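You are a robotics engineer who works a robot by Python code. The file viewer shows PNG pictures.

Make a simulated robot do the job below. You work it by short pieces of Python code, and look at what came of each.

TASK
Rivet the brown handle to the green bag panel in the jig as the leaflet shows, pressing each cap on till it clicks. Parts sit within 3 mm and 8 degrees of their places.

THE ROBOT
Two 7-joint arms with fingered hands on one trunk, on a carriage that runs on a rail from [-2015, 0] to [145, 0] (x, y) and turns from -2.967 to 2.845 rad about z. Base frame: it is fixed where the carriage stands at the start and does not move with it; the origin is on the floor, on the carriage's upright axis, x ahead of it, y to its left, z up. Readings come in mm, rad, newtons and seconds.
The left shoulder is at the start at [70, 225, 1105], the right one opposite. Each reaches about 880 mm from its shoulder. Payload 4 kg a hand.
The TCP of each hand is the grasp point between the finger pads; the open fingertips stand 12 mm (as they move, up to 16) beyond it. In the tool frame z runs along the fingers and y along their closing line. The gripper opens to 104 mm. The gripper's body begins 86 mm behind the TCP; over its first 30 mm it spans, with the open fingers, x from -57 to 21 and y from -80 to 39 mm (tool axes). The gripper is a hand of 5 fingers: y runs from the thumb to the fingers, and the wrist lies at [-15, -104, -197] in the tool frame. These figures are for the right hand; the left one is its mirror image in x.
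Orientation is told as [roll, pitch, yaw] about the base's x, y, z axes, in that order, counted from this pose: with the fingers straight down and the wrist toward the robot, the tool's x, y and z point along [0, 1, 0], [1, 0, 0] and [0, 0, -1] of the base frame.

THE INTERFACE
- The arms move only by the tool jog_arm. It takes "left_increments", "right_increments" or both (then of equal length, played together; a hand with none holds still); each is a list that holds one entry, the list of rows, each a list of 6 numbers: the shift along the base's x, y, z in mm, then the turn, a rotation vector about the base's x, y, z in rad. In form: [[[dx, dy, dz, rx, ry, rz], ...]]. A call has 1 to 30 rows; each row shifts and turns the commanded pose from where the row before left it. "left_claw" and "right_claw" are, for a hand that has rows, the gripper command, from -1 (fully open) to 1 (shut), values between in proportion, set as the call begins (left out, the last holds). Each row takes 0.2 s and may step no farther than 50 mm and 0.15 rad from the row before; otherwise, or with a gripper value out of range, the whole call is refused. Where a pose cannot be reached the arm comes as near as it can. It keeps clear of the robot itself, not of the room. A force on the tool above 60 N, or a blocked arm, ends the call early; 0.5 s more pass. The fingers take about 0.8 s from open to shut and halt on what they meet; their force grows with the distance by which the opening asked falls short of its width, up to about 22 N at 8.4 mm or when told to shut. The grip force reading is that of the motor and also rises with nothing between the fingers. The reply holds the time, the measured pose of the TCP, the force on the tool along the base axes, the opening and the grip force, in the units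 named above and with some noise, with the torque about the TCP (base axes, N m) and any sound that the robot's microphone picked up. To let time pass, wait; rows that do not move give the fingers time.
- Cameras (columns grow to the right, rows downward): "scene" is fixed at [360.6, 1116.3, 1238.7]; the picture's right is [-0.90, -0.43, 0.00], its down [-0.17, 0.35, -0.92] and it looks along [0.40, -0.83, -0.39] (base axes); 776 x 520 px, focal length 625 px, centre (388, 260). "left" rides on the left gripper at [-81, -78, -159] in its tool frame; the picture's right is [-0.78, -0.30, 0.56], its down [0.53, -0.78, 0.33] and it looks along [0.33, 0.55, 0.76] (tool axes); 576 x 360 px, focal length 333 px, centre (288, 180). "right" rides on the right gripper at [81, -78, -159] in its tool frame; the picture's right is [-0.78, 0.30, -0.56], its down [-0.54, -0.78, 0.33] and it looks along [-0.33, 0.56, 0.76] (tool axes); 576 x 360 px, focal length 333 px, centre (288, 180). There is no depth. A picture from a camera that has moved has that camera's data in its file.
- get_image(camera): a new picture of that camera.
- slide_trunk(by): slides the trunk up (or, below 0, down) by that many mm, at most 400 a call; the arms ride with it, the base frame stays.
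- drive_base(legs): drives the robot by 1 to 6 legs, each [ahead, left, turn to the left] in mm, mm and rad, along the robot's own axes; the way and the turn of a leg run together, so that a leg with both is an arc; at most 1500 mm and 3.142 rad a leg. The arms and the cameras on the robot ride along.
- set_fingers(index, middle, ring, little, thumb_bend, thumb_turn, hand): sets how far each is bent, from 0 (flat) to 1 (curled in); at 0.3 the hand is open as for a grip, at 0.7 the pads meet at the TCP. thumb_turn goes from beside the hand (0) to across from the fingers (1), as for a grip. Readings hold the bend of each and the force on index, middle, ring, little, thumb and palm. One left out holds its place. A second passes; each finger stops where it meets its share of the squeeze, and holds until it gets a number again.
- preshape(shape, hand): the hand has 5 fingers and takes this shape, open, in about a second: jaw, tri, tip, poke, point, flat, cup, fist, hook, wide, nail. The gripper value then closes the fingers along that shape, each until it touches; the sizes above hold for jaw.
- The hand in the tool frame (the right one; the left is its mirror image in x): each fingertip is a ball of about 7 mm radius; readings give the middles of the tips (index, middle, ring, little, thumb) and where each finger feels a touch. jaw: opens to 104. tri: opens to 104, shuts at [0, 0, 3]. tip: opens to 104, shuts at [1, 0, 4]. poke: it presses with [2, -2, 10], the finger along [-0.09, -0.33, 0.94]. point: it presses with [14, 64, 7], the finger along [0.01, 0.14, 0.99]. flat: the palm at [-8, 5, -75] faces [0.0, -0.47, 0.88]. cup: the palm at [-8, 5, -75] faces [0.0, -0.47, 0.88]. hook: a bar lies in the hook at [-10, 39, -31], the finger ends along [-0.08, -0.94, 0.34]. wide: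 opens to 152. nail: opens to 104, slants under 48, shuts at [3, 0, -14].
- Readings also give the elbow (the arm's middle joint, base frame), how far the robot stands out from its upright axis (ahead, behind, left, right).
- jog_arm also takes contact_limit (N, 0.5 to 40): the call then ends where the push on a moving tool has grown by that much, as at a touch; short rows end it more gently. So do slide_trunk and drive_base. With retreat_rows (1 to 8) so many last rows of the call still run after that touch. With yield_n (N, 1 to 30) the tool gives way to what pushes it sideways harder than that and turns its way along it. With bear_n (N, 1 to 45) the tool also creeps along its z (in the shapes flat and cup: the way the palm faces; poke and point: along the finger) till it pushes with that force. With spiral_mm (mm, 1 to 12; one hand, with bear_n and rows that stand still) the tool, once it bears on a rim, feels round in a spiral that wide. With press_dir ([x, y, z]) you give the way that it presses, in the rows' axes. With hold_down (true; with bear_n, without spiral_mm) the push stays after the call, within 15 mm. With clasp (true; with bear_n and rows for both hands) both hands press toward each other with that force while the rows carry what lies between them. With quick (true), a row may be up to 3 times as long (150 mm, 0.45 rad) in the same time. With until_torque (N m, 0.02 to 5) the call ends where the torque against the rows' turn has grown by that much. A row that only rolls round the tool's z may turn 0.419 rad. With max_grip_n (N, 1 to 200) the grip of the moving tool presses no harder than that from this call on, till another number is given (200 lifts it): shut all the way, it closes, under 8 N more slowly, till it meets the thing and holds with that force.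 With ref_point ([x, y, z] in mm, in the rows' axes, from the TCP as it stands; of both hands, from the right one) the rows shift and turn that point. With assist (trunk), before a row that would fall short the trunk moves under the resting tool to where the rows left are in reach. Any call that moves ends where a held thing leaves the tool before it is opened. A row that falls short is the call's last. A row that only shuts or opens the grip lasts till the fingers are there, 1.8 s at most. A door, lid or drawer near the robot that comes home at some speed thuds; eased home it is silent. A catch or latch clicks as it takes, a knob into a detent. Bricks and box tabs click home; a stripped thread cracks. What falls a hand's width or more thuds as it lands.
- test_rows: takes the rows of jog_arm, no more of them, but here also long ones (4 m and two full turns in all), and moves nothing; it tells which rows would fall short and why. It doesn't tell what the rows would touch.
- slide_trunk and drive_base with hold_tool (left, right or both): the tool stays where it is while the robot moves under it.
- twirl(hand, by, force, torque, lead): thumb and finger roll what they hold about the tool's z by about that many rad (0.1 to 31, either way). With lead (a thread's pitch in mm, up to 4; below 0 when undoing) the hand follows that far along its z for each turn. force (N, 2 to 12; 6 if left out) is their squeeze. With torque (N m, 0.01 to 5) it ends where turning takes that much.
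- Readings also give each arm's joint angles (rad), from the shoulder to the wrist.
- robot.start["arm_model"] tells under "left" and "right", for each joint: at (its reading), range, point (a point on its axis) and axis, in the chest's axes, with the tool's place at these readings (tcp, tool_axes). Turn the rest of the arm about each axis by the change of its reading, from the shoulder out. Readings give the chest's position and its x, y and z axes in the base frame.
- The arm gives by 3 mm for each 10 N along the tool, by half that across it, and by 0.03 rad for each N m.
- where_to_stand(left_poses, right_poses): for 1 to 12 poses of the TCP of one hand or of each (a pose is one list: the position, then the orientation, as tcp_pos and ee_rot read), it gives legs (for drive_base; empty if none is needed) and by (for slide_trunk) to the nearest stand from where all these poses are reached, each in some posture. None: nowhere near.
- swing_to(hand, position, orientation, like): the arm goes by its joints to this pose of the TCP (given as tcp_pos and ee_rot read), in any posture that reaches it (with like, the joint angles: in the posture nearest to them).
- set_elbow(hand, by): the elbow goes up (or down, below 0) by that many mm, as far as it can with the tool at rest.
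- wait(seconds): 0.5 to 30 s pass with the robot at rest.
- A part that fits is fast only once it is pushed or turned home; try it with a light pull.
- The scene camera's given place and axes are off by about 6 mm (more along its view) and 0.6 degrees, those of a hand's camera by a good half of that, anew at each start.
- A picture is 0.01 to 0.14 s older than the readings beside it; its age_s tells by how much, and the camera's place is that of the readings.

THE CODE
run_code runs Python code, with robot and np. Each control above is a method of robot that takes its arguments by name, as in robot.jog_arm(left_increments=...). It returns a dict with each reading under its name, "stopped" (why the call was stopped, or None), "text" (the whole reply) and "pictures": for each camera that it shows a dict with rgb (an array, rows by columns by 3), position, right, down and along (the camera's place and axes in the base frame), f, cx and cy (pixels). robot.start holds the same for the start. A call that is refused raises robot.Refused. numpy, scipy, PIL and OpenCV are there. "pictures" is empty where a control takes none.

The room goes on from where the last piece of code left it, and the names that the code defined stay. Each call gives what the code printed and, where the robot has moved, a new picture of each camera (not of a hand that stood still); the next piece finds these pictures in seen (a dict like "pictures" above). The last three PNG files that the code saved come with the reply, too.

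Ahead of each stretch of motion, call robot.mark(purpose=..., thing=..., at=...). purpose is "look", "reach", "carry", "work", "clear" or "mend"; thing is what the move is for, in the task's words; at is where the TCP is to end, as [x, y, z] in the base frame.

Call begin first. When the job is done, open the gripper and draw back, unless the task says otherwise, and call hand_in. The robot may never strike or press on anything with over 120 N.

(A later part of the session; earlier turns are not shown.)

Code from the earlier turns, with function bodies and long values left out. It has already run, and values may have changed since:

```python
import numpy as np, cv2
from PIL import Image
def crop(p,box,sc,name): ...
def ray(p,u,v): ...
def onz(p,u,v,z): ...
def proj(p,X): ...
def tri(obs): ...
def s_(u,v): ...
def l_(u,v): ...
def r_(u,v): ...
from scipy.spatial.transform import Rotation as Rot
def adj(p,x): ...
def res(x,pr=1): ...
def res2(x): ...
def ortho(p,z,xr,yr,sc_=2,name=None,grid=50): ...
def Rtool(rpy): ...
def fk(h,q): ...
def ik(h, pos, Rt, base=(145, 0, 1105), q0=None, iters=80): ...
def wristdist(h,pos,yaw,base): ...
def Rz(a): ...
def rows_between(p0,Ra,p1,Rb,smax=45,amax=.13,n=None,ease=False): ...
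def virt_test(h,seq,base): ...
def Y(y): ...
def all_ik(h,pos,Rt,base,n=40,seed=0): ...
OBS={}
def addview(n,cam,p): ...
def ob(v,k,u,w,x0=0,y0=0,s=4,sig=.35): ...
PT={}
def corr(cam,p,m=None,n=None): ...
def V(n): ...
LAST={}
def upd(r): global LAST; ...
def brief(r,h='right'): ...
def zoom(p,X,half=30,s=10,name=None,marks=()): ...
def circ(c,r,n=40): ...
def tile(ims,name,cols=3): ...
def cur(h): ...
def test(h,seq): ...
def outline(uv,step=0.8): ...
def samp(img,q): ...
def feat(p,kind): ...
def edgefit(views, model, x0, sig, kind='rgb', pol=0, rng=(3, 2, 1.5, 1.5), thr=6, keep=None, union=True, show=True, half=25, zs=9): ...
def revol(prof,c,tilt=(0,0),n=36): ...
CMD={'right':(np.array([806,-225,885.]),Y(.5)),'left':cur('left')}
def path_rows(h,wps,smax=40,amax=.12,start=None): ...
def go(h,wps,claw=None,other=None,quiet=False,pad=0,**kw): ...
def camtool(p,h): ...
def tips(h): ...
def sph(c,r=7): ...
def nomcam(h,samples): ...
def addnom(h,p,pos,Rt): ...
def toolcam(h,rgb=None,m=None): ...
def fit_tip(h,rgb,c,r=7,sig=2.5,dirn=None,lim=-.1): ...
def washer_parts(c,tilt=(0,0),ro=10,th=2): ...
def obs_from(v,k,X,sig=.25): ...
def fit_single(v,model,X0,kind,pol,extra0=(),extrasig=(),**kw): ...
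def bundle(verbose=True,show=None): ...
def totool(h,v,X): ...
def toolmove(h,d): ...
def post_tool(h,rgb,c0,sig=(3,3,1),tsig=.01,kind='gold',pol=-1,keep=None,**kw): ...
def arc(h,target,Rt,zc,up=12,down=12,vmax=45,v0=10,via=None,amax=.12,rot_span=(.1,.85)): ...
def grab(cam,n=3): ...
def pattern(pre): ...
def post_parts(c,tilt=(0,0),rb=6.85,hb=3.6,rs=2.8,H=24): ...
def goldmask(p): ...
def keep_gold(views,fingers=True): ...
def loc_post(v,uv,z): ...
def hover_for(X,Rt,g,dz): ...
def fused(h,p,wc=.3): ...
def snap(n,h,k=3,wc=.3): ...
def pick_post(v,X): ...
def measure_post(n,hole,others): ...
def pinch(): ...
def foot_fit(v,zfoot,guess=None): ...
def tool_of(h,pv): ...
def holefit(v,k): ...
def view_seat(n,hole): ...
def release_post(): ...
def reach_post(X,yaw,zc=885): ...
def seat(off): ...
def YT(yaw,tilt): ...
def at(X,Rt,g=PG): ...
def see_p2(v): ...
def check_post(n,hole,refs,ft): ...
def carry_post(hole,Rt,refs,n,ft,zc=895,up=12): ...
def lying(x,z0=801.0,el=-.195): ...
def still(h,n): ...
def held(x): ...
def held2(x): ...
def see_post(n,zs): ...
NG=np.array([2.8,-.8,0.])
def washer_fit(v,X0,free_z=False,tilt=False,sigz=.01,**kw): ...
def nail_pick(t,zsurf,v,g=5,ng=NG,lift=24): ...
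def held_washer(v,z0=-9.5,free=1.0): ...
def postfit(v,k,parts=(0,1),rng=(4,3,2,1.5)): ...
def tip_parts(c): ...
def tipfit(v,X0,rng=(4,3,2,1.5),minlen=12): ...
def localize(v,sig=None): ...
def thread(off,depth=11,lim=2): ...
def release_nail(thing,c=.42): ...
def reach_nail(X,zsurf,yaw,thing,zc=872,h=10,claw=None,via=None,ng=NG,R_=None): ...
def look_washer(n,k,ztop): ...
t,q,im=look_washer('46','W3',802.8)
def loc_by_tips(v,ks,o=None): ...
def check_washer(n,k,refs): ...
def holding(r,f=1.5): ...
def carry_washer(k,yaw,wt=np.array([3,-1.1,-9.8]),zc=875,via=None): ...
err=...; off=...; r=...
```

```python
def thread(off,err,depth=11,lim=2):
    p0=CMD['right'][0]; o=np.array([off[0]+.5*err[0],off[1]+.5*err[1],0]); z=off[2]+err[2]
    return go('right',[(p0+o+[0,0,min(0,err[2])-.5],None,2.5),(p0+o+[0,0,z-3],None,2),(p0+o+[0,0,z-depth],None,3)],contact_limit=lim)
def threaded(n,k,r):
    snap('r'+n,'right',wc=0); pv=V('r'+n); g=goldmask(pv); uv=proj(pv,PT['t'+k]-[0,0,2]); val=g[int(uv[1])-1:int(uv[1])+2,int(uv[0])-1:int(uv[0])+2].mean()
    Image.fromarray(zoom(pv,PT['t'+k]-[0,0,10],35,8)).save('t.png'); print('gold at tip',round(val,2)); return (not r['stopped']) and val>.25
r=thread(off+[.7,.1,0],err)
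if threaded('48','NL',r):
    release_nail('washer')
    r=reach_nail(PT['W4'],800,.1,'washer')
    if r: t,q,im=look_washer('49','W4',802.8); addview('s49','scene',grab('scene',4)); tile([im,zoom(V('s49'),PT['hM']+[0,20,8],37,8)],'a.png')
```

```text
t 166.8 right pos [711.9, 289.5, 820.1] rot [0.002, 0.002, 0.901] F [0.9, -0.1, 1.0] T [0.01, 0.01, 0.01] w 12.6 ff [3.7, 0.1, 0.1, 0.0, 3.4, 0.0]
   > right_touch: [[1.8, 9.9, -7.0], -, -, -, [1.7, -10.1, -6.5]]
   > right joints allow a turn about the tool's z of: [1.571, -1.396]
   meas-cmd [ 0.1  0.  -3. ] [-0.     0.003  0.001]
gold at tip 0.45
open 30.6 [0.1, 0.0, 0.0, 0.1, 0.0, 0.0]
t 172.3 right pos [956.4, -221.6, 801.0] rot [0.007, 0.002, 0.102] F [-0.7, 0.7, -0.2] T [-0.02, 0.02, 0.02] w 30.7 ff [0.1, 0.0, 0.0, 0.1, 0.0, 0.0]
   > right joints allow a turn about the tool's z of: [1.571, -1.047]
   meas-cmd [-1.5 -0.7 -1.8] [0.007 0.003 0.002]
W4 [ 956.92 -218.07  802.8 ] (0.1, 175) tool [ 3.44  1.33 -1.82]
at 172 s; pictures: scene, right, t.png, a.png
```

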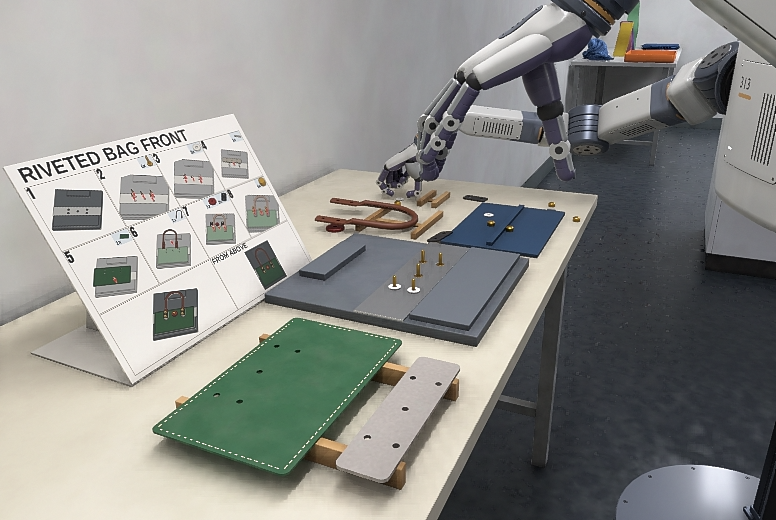

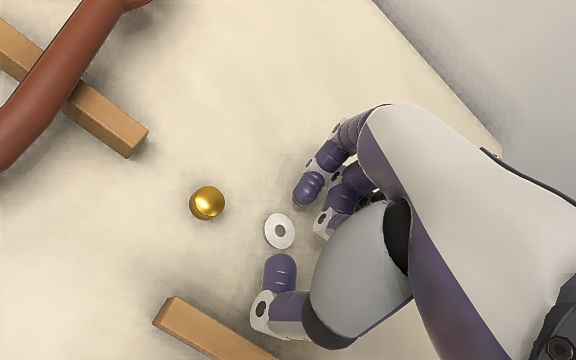

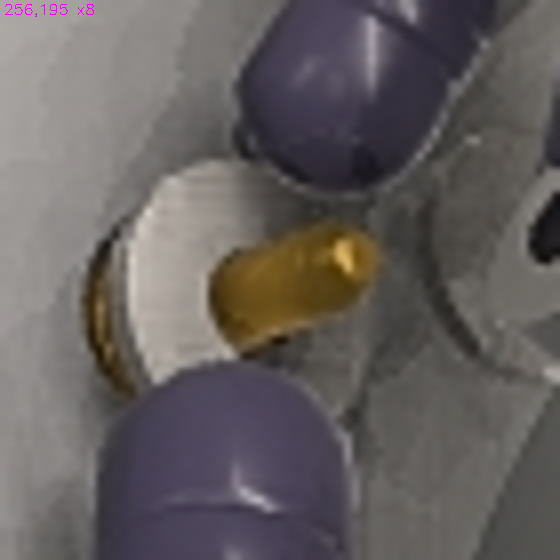

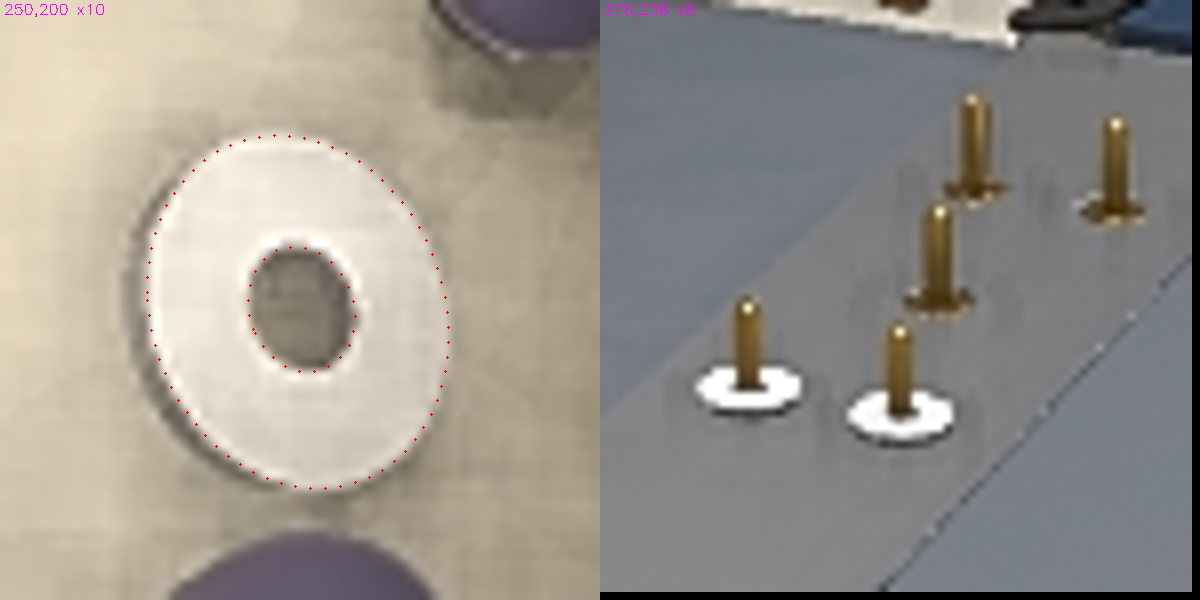

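```python
r=nail_pick(t,800,'r49')
if holding(r):
    r=carry_washer('M',.8)
    if not r['stopped']: off,err=check_washer('50','M',['FL','NL','NR','FR'])
```

```text
down [959.6, -219.5, 793.6] [0.4, 0.2, 3.6] [2.7, 0.1, 0.0, 0.0, 0.8, 0.1] [[6.7, 19.3, -6.1], None, None, None, [1.2, -22.9, -7.2]]
shut [959.4, -219.6, 793.8] [-1.4, -0.7, 3.7] 14.0 [6.2, 0.0, 0.0, 0.0, 6.4, 0.0] [[3.0, 8.5, -8.6], None, None, None, [2.0, -11.5, -7.3]] [[3.2, 14.6, -13.8], [3.6, -15.7, -14.6]]
t 180.2 right pos [726.0, 226.2, 839.0] rot [-0.003, 0.007, 0.8] F [-0.1, -1.0, 0.5] T [-0.01, -0.01, 0.03] w 15.1 ff [5.3, 0.0, 0.1, 0.1, 5.1, 0.0]
   > right_touch: [[2.0, 8.9, -8.1], -, -, -, [0.9, -10.3, -7.4]]
   > right joints allow a turn about the tool's z of: [1.222, -1.92]
   meas-cmd [-0.4 -3.  -2.7] [-0.007  0.003  0.   ]
  tip FL [ 0.48 -1.26] (0.09, 48)  tip NL [-0.34 -1.26] (0.11, 50)  tip FR [0. 0.] (None, 0)
washer in tool [ 3.93 -0.97 -9.43 -0.   -0.1 ] (0.1, 73) off [ 1.37  0.3  -4.84] arm err [-0.8 -1.1 -2.8]
at 180 s; pictures: scene, right, a.png
```

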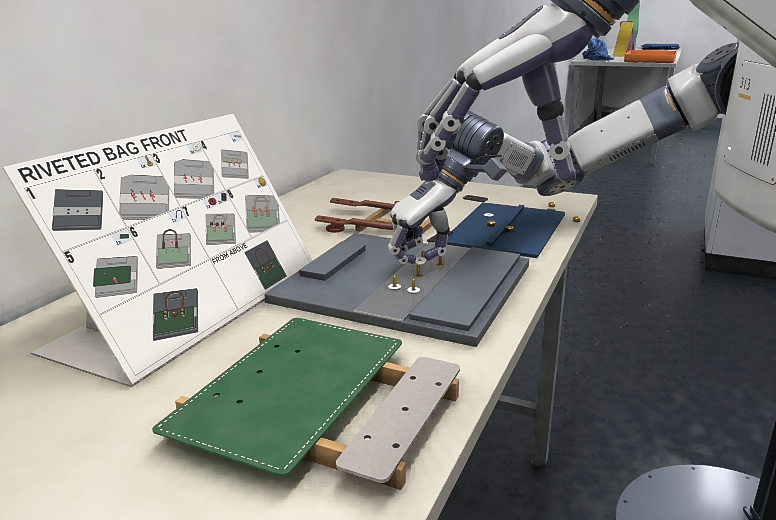

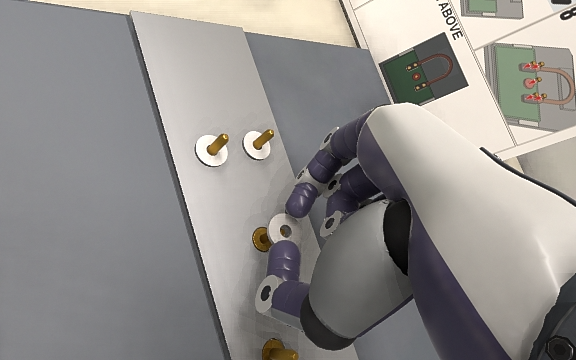

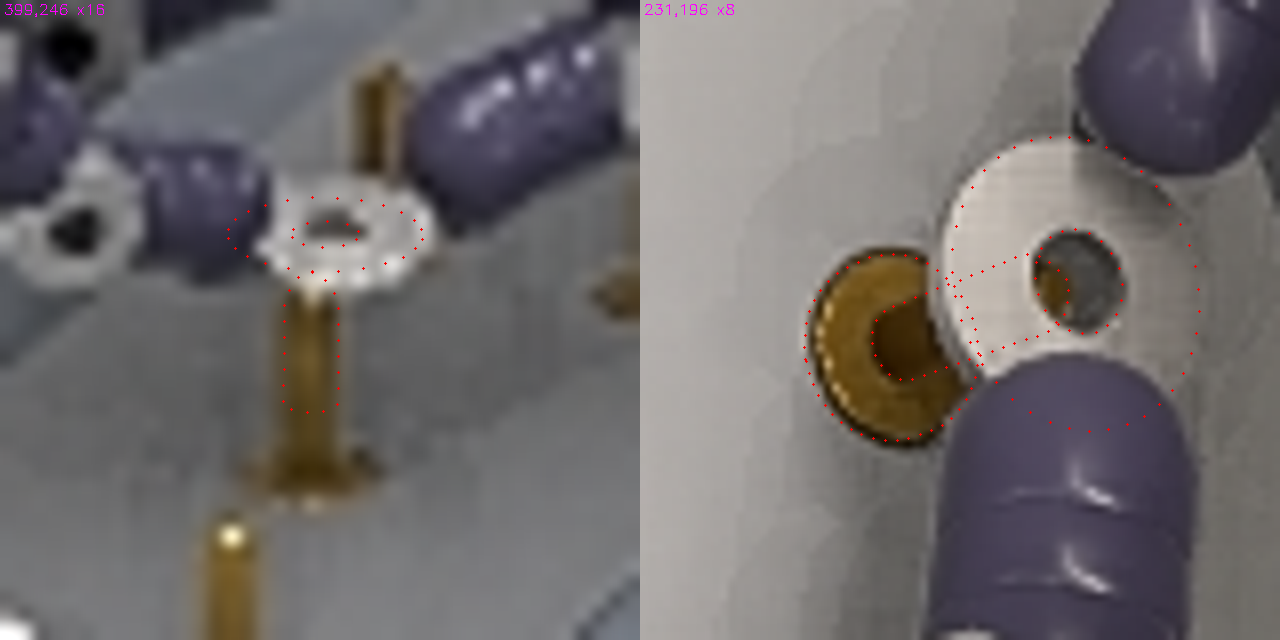

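```python
def thread(off,err,depth=11,lim=2):
    p0=CMD['right'][0]; o=np.array([off[0]+.35*err[0],off[1]+.35*err[1],0]); z=off[2]
    return go('right',[(p0+o+[0,0,-.5],None,2.5),(p0+o+[0,0,z-3],None,2),(p0+o+[0,0,z-depth],None,3)],contact_limit=lim)
r=thread(off+[.4,.1,0],err)
if threaded('51','M',r):
    release_nail('washer')
    r=reach_nail(PT['W1'],809,1.05,'washer')
    if r: t,q,im=look_washer('52','W1',811.9); addview('s52','scene',grab('scene',4)); tile([im,zoom(V('s52'),PT['hM']+[0,20,8],37,8)],'a.png')
```

```text
t 182.2 right pos [727.8, 228.1, 824.1] rot [-0.004, 0.007, 0.8] F [-0.5, -0.1, -0.4] T [0.01, -0.02, 0.01] w 15.1 ff [5.3, 0.0, 0.0, 0.1, 5.1, 0.1]
   > right_touch: [[2.4, 9.1, -7.8], -, -, -, [1.0, -11.1, -7.4]]
   > right joints allow a turn about the tool's z of: [2.269, -1.92]
   meas-cmd [-0.1 -1.1 -1.7] [-0.008  0.002  0.   ]
gold at tip 0.43
open 30.3 [0.0, 0.0, 0.0, 0.1, 0.0, 0.0]
t 187.1 right pos [720.3, -159.7, 808.8] rot [-0.006, 0.005, 1.046] F [0.0, 0.7, 1.1] T [-0.02, 0.03, 0.02] w 30.3 ff [0.0, 0.0, 0.0, 0.0, 0.0, 0.0]
   > right joints allow a turn about the tool's z of: [2.793, -2.967]
   meas-cmd [ 1.1 -2.9 -3. ] [-0.007 -0.003 -0.004]
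W1 [ 718.02 -156.29  811.9 ] (0.1, 175) tool [ 3.07  2.11 -2.77]
at 187 s; pictures: scene, right, t.png, a.png
```

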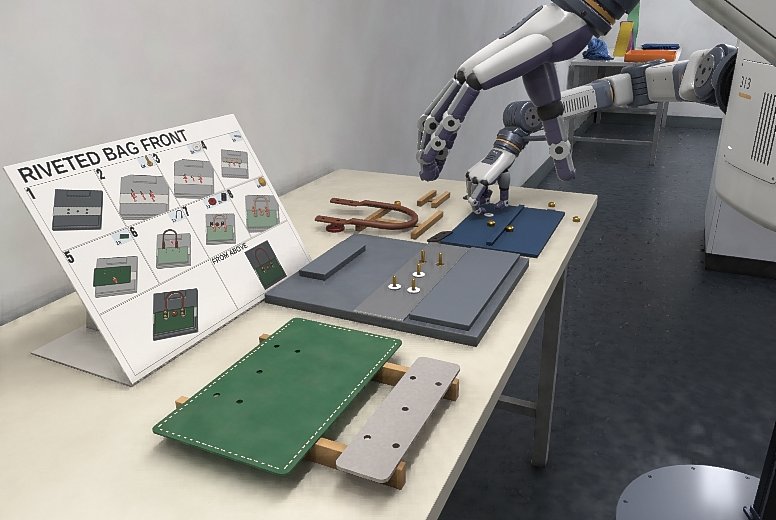

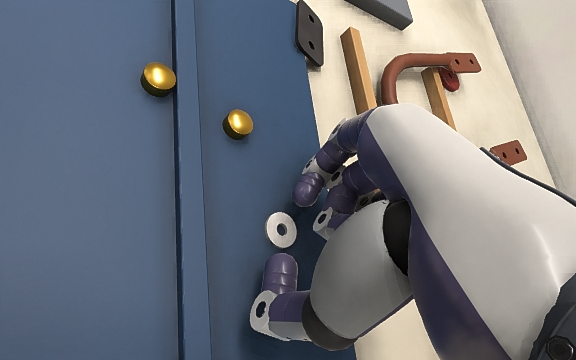

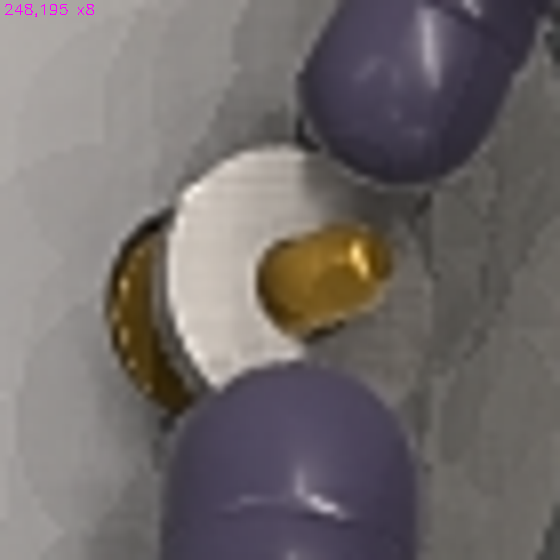

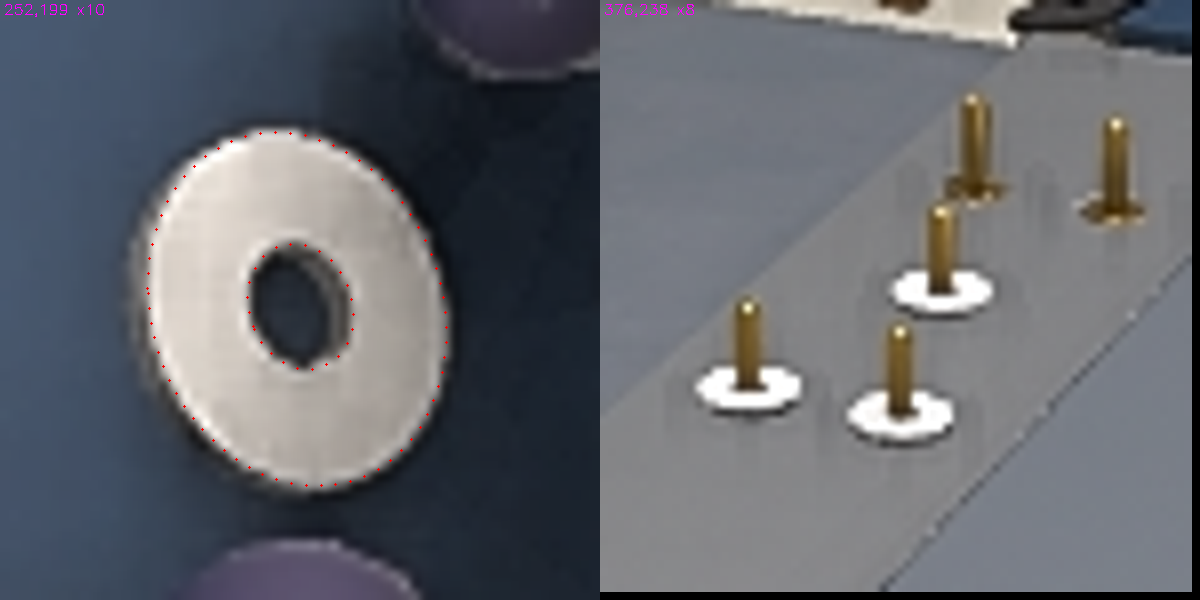

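```python
def sync(h,g=.6,gr=.7):
    p,Rc=CMD[h]; m=cur(h); rv=Rot.from_matrix(m[1]@Rc.T).as_rotvec()
    CMD[h]=(p+g*(m[0]-p),Rot.from_rotvec(gr*rv).as_matrix()@Rc)
sync('right')
x_,q,im=washer_fit('r52',[718,-156.3,811.9],sigz=5); print(x_.round(2))
x_,q,im=washer_fit('r52',[717,-156.3,812.8]); t=totool('right','r52',x_[:3]); print(t)
r=nail_pick(t,810,'r52')
if holding(r):
    r=carry_washer('FR',.8)
    if not r['stopped']: off,err=check_washer('53','FR',['FL','NL','NR','M'])
```

```text
[ 717.3  -156.5   812.94    0.      0.  ]
[ 3.5135329   1.64617457 -3.66949676]
down [719.9, -156.6, 801.6] [0.7, 1.1, 2.2] [2.8, 0.0, 0.1, 0.0, 0.0, 0.0] [[6.1, 17.8, -7.0], None, None, None, None]
shut [718.7, -156.3, 801.4] [0.0, -0.1, 3.8] 14.7 [7.3, 0.0, 0.0, 0.0, 6.4, 0.0] [[1.1, 10.1, -7.8], None, None, None, [0.0, -10.8, -8.3]] [[3.4, 14.2, -14.0], [3.1, -16.2, -15.2]]
t 194.6 right pos [741.4, 168.9, 839.9] rot [0.005, 0.0, 0.803] F [-1.6, 0.7, 0.7] T [-0.01, 0.0, 0.02] w 14.8 ff [4.5, 0.0, 0.0, 0.0, 4.5, 0.1]
   > right_touch: [[-1.1, 9.1, -8.1], -, -, -, [0.6, -11.2, -7.6]]
   > right joints allow a turn about the tool's z of: [2.793, -2.269]
   meas-cmd [-0.7 -0.3 -1.6] [0.003 0.004 0.003]
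  tip FL [-0.15 -0.9 ] (0.11, 52)  tip NL [-0.68 -0.87] (0.15, 56)  tip NR [-0.39 -0.12] (0.11, 31)  tip M [-0.71 -1.18] (0.1, 50)
washer in tool [ 2.22 -0.93 -9.81  0.01 -0.11] (0.1, 91) off [ 0.44  0.48 -7.  ] arm err [-1.1 -0.  -1. ]
at 195 s; pictures: scene, right, a.png
```

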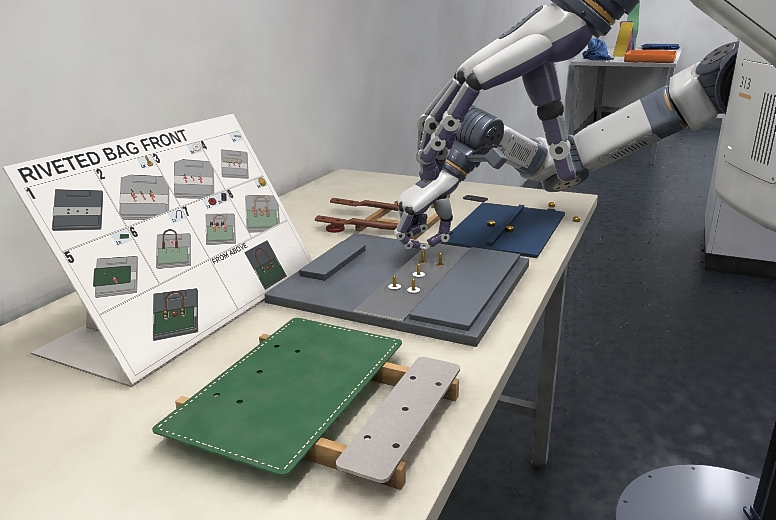

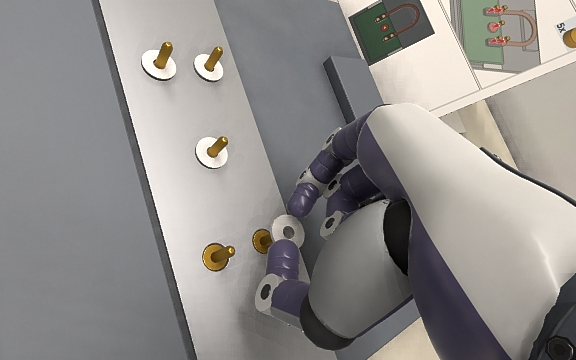

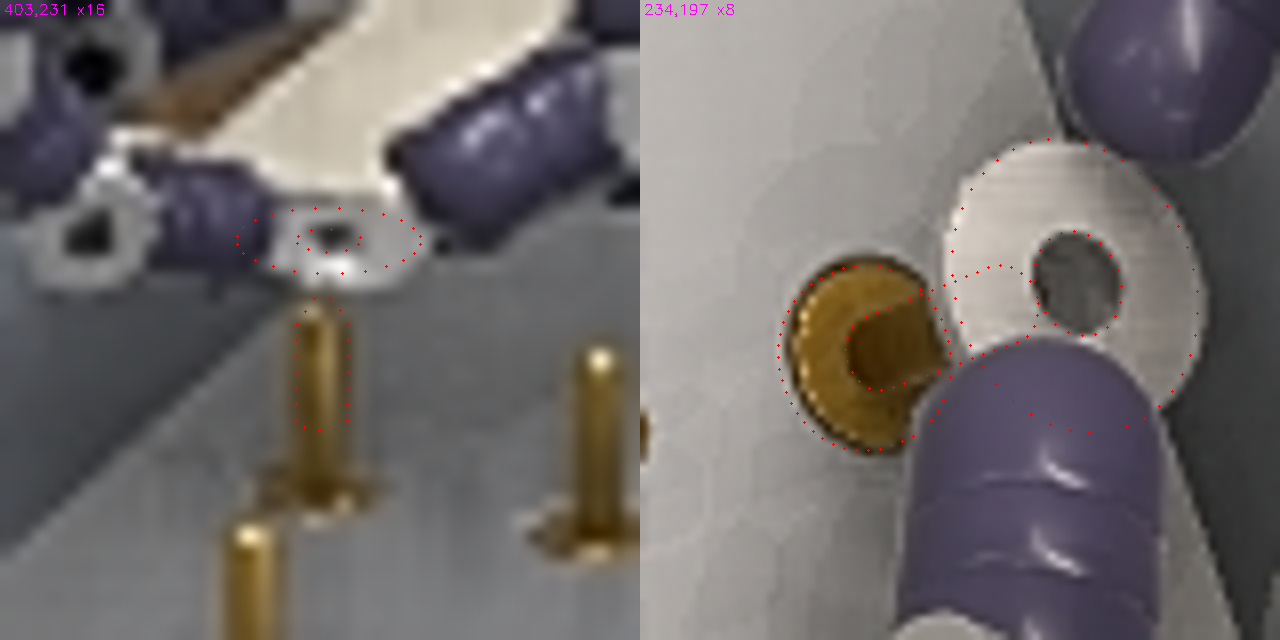

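```python
r=thread(off+[.5,.1,0],err)
ok=threaded('54','FR',r)
vs=[V(v) for v in ['r0','r16','r17','r41','r43']]
X0=tri([(V('r0'),538/4,713/4),(V('r43'),4,134),(V('r16'),93,358)]); print(X0)
def model(x): return [revol([(10,0)],x[:3],x[3:5],60),revol([(3.55,0)],x[:3],x[3:5],40)]
x,q,ims=edgefit(vs,model,list(X0[0])+[.45,0],[4,4,4,.3,.3],'blue',[-1,1],rng=(5,4,3,2,1.5),union=False,half=45,zs=5); print(x,q); tile(ims,'a.png',3); W5=x
crop(V('r43'),(0,80,200,280),5,'b.png')
```

```text
t 196.8 right pos [742.7, 170.9, 821.4] rot [0.003, 0.0, 0.803] F [-0.5, -0.3, 0.6] T [0.0, -0.02, -0.04] w 15.7 ff [2.0, 0.0, 0.0, 0.0, 2.0, 0.0]
   > right_touch: [[-0.1, 7.8, -7.2], -, -, -, [-1.4, -12.0, -7.5]]
   > right joints allow a turn about the tool's z of: [1.222, -2.094]
   meas-cmd [ 0.   1.2 -2.1] [0.002 0.002 0.003]
gold at tip 0.5
(array([ 600. , -258.1,  810.1]), [array([ 0.8, -0. ]), array([-0.3,  0.5]), array([-0.7, -2.3])])
[ 600.36186621 -257.90743756  808.4395294     0.52708262    0.0163258 ] (0.3, 549)
at 197 s; pictures: scene, right, t.png, a.png, b.png
```

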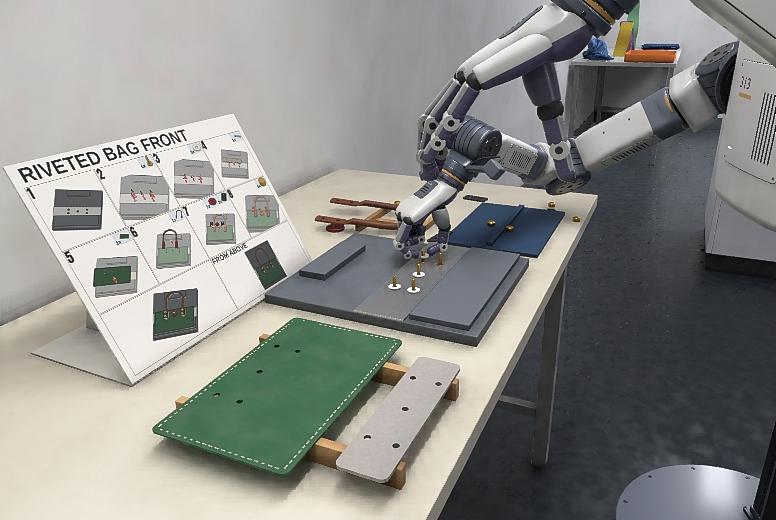

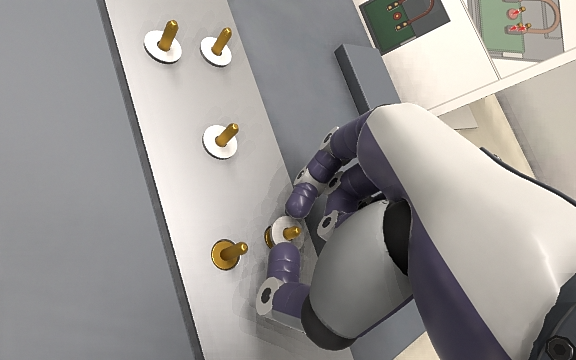

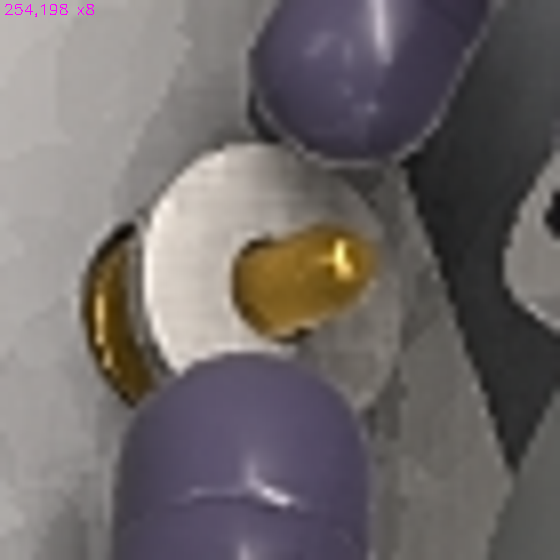

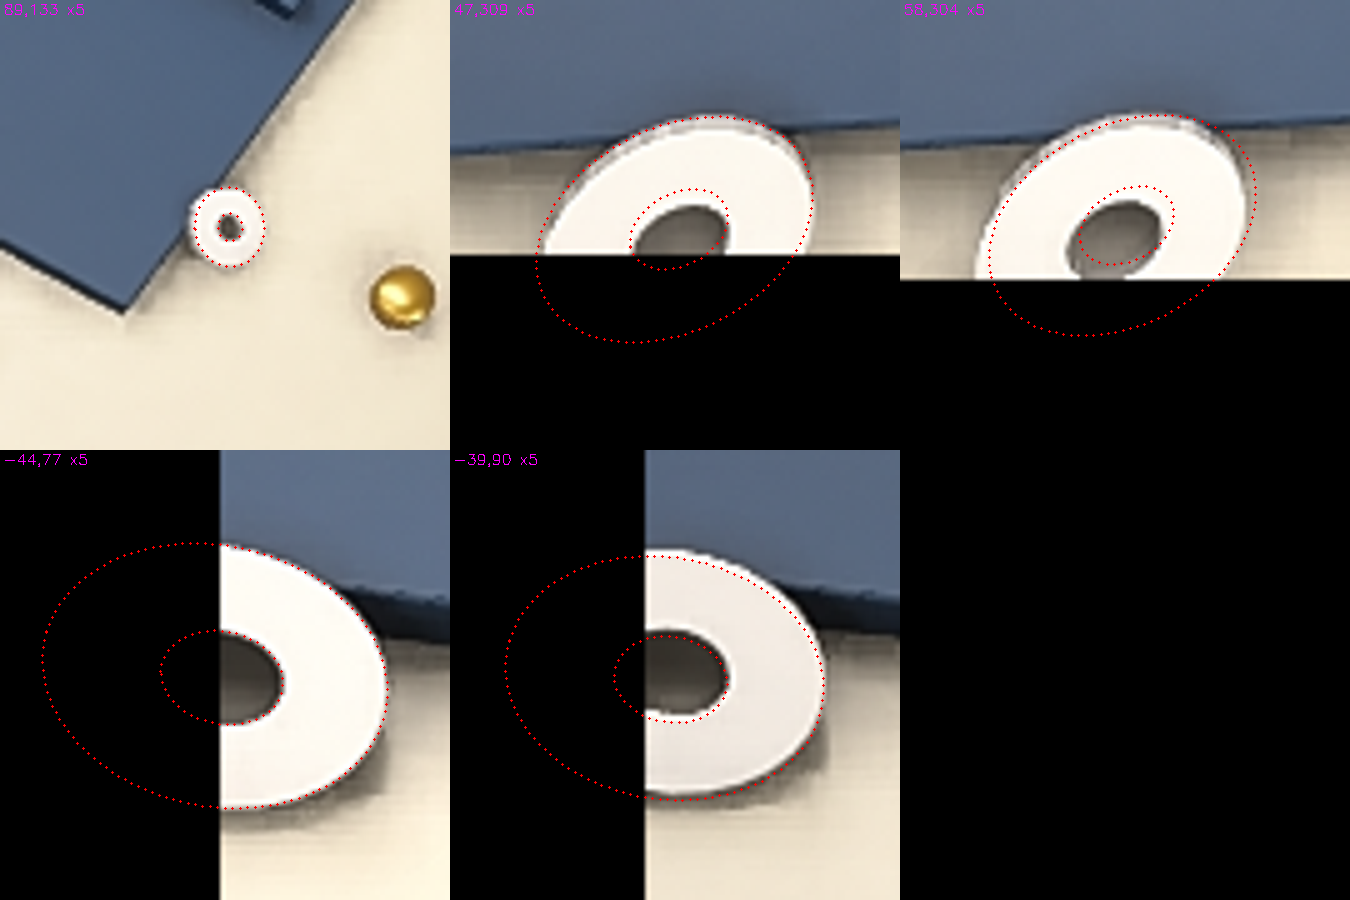

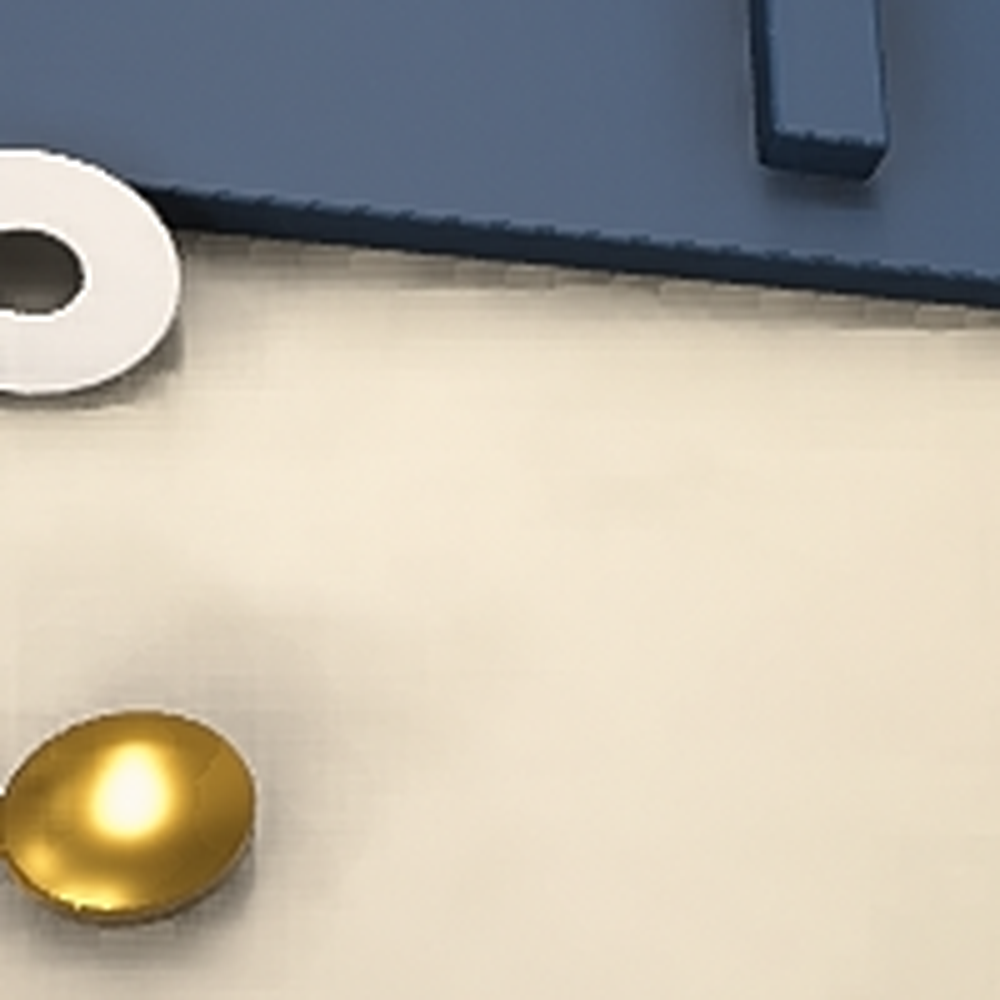

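```python
R5=YT(0.0,.35); print(R5.round(2))
C5=np.array([600.4,-257.6,806.8]); G5=np.array([2.8,-.8,-9.3]); T5=C5-R5@G5; up5=-R5[:,2]
print(test('right',[(CMD['right'][0]+[0,0,40],CMD['right'][1]),(T5+up5*50,R5),(T5,R5),(T5+up5*50,R5),(PT['tNR']+[0,0,20],YT(.9,0))]))
if ok:
    release_nail('washer')
    robot.mark(purpose='reach',thing='washer',at=[float(a) for a in T5.round()])
    r=go('right',arc('right',T5+[0,-3,17],R5,872,up=20,down=18,v0=9,rot_span=(.2,.85))); print(r['right_joint angles'],r['right_elbow'])
    snap('r55','right'); addview('s55','scene',grab('scene',4))
    x,q,im=washer_fit('r55',W5[:3],tilt=False) if 0 else (None,None,None)
    x,q,ims=edgefit([V('r55')],model,W5,[3,3,.7,.03,.03],'blue',[-1,1],rng=(5,4,3,2,1.5),union=False,half=40,zs=9); print(x,q)
    tile(ims+[zoom(V('s55'),PT['hM']+[0,0,8],37,8)],'a.png')
```

```text
[[ 0.    1.    0.  ]
 [ 0.94  0.   -0.34]
 [-0.34  0.   -0.94]]
right hand would fall short: row 2, 3, 4, 5 (row 2: joint 4 at its end (1 is at the shoulder); short by 96.0 mm and 0.192 rad; another posture of the arm reaches the last pose; with assist the robot looks for a place from which the rows are in reach)
open 30.2 [0.0, 0.0, 0.0, 0.0, 0.0, 0.1]
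t 200.8 right pos [637.8, -153.0, 869.1] rot [-0.238, 0.034, 0.24] F [0.9, 0.0, 0.5] T [0.05, 0.01, -0.01] w 30.2 ff [0.0, 0.0, 0.1, 0.1, 0.0, 0.0]
   > right hand out of reach, approached as far as the arm can: row 12 (row 12: joint 4 at its end (1 is at the shoulder); short by 37.0 mm and 0.07 rad)
   > right joints allow a turn about the tool's z of: [0.349, -4.363]
   meas-cmd [ 36.6 113.4  53.1] [0.107 0.047 0.238]
[0.429, 1.312, -0.532, 2.512, 0.707, -1.646, 1.047] [474.5, -459.5, 1029.4]
[ 604.79592047 -258.95215505  808.54834345    0.84727023   -0.00397999] (0.09, 52)
at 201 s; pictures: scene, right, a.png
```

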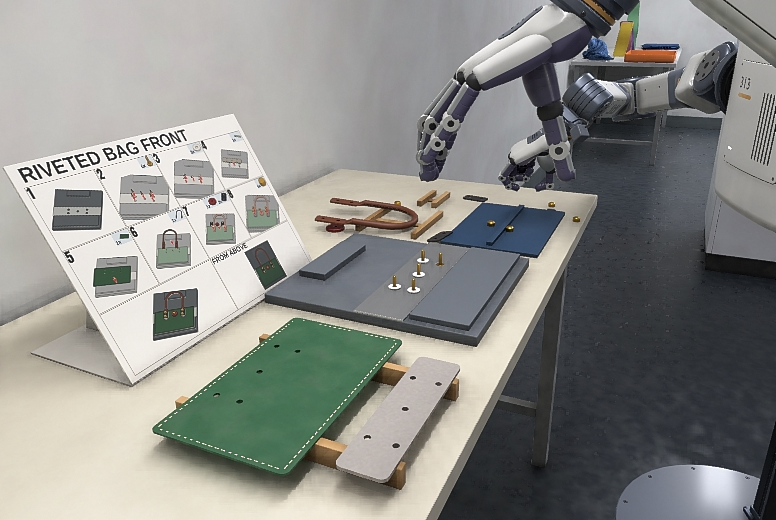

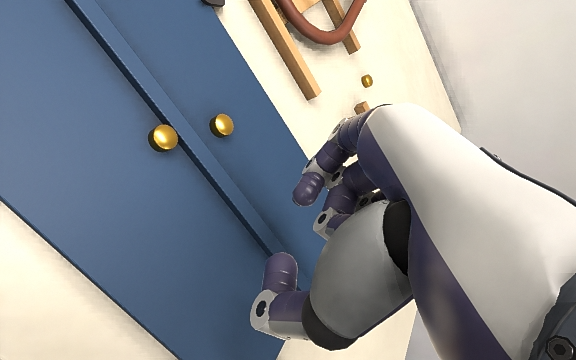

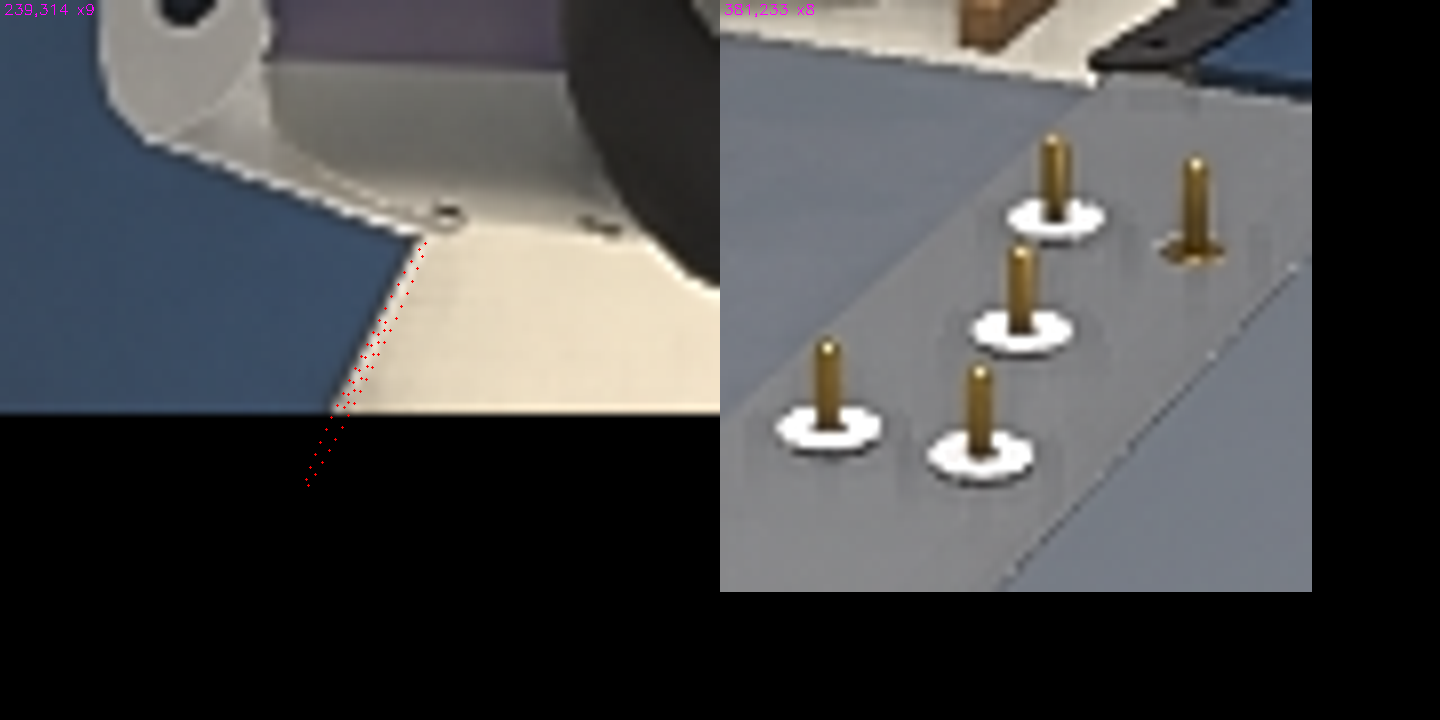

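```python
CMD['right']=cur('right')
_go=go
def go(h,wps,**kw):
    r=_go(h,wps,**kw)
    if 'out of reach' in r['text']:
        print('OUT OF REACH'); r['stopped']=r['stopped'] or 'out of reach'
        for k in CMD: CMD[k]=cur(k)
    return r
def ok_rows(h,rows,extra=()):
    t=robot.test_rows(**{h+'_increments':[([[float(a) for a in r] for r in rows]+list(extra))[:30]]})['text'].split('\n')[0]
    if 'every row' not in t: print(t)
    return 'every row' in t
t_,Rm,ps,ax=fk('right',LAST['right_joint angles']); print(np.linalg.norm(ps[5]-ps[1]))
Tm=np.array([650,-262,850.])
print(test('right',[((670,-200,865),YT(.15,.3)),(Tm,R5),(T5+[0,-3,17],R5),(T5,R5),(T5+[0,-5,25],R5),((670,-250,870),YT(.3,.2)),((700,-100,875),YT(.6,0)),(PT['tNR']+[0,0,20],YT(.9,0))]))
```

```text
243.09783367144053
right hand would fall short: row 3, 4, 5, 6 (row 3: joint 4 at its end (1 is at the shoulder); short by 33.0 mm and 0.0 rad; another posture of the arm reaches the last pose; with assist the robot looks for a place from which the rows are in reach)
at 201 s; pictures: scene
```

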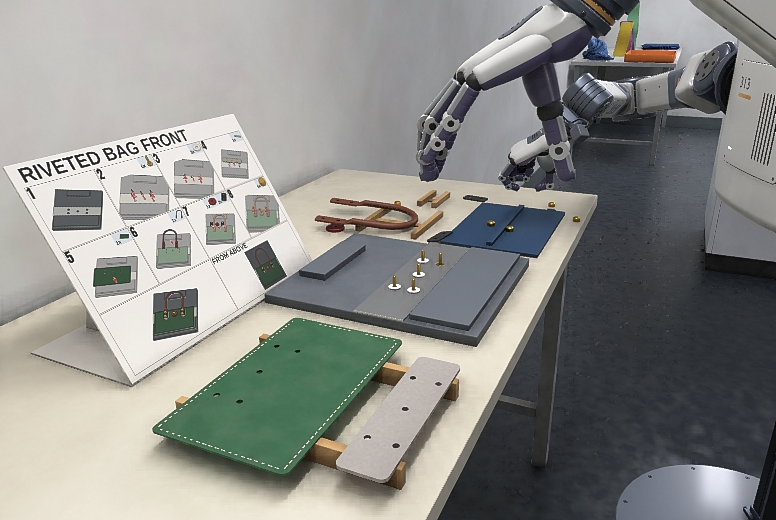

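```python
R5=YT(0.0,-.35); print(R5.round(2)); T5=C5-R5@G5
rows,end=path_rows('right',[((655,-205,866),YT(.2,0),25),((630,-258,850),YT(.05,-.3),20),(T5+[0,-5,17],R5,10)],amax=.11)
print(test('right',[((655,-205,866),YT(.2,0)),((630,-258,850),YT(.05,-.3)),(T5+[0,-5,17],R5),(T5,R5),(T5+[0,-5,25],R5),((670,-230,870),YT(.3,-.2)),(PT['tNR']+[0,0,20],YT(.9,0))]))
if ok_rows('right',rows,[[0,5,-17,0,0,0]]):
    robot.mark(purpose='reach',thing='washer',at=[float(a) for a in T5.round()])
    r=go('right',(rows,end)); print(r['right_joint angles'],r['right_elbow'])
    snap('r55','right')
    x,q,ims=edgefit([V('r55')],model,W5,[3,3,.7,.03,.03],'blue',[-1,1],rng=(5,4,3,2,1.5),union=False,half=40,zs=9); print(x,q)
    tile(ims,'a.png')
```

```text
[[ 0.    1.    0.  ]
 [ 0.94  0.    0.34]
 [ 0.34  0.   -0.94]]
every row is in reach
t 203.5 right pos [599.7, -263.2, 816.0] rot [0.346, -0.005, 0.007] F [-0.3, -0.6, -0.1] T [0.02, -0.01, 0.01] w 30.2 ff [0.1, 0.0, 0.1, 0.1, 0.1, 0.1]
   > right joints allow a turn about the tool's z of: [2.094, -6.283]
   meas-cmd [-1.5 -1.2  1.9] [-0.004 -0.005  0.007]
[0.869, 2.073, -1.606, 2.386, 0.377, -0.314, 1.71] [311.8, -506.1, 1200.1]
[ 600.8982732  -257.64632352  808.61827217    0.49594366    0.00968823] (0.11, 149)
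at 204 s; pictures: scene, right, a.png
```

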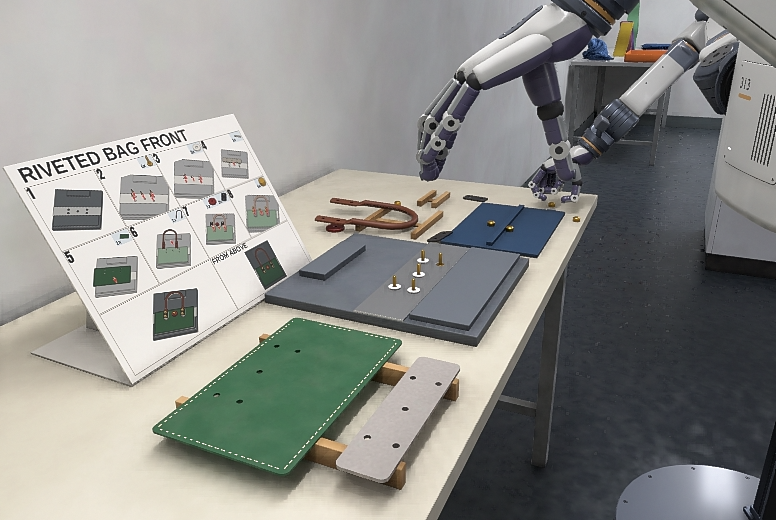

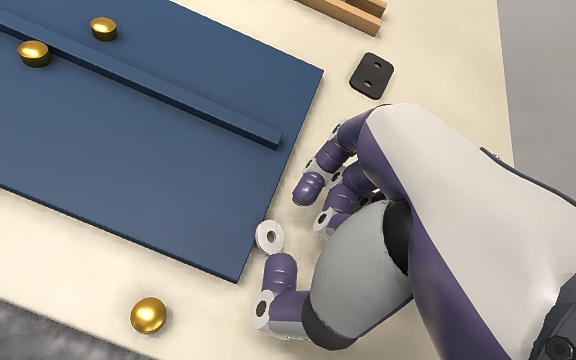

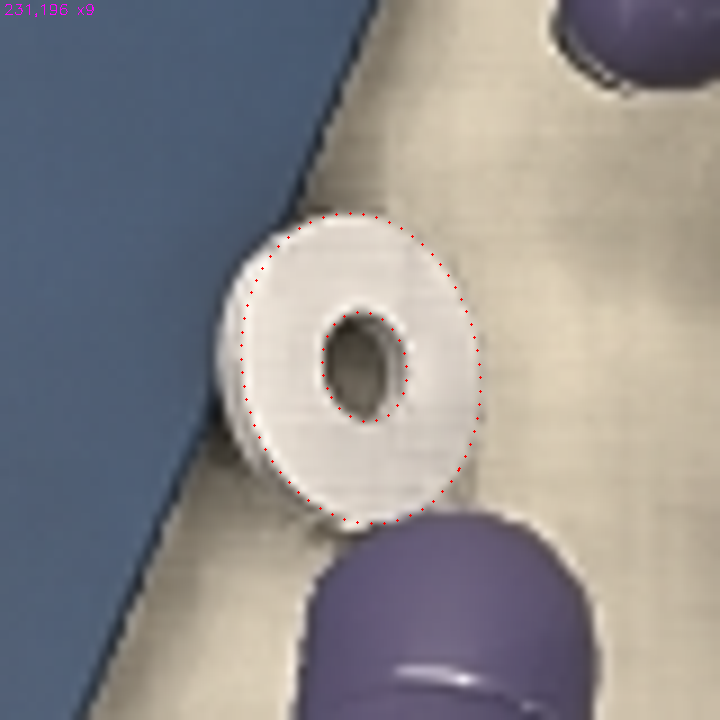

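```python
def fit_w5(v):
    pv=V(v); B=pv['rgb'].astype(float)
    def k(vi,j,q,n):
        o=samp(B,q+n*2.5); i_=samp(B,q-n*2.5); purple=lambda o:(o[:,2]-o[:,1]>8)&(o[:,0]-o[:,1]>2)
        return ~purple(o)&~purple(i_)&((j==1)|(n[:,0]>-.3))
    x,q,ims=edgefit([pv],model,[601.3,-257.8,807.7,.51,.01],[3,3,.05,.02,.02],'blue',[-1,1],rng=(4,3,2,1.5),union=False,keep=k,half=40,zs=9)
    t=totool('right',v,x[:3]); print(x.round(2),q,t.round(2)); tile(ims,'a.png'); return t
G5=np.array([2.8,-1,-10.8])
t=fit_w5('r55'); a=toolmove('right',t-G5); up5=-R5[:,2]
r=go('right',[(a+up5*11,None,5),(a,None,3)],contact_limit=2)
snap('r56','right',wc=0); t=fit_w5('r56')
```

```text
[ 601.31 -257.81  807.7     0.51    0.01] (0.1, 95) [2.06 0.81 9.19]
t 205.2 right pos [603.4, -257.0, 796.5] rot [0.347, -0.003, 0.004] F [0.2, -0.3, 0.9] T [0.03, -0.04, 0.02] w 30.2 ff [0.0, 0.1, 0.0, 0.0, 0.1, 0.0]
   > right joints allow a turn about the tool's z of: [1.92, -6.283]
   meas-cmd [ 0.4 -1.1  1.4] [-0.003 -0.003  0.004]
[ 602.21 -258.28  807.7     0.48   -0.01] (0.1, 119) [  2.94  -0.92 -11.17]
at 205 s; pictures: scene, right, a.png
```

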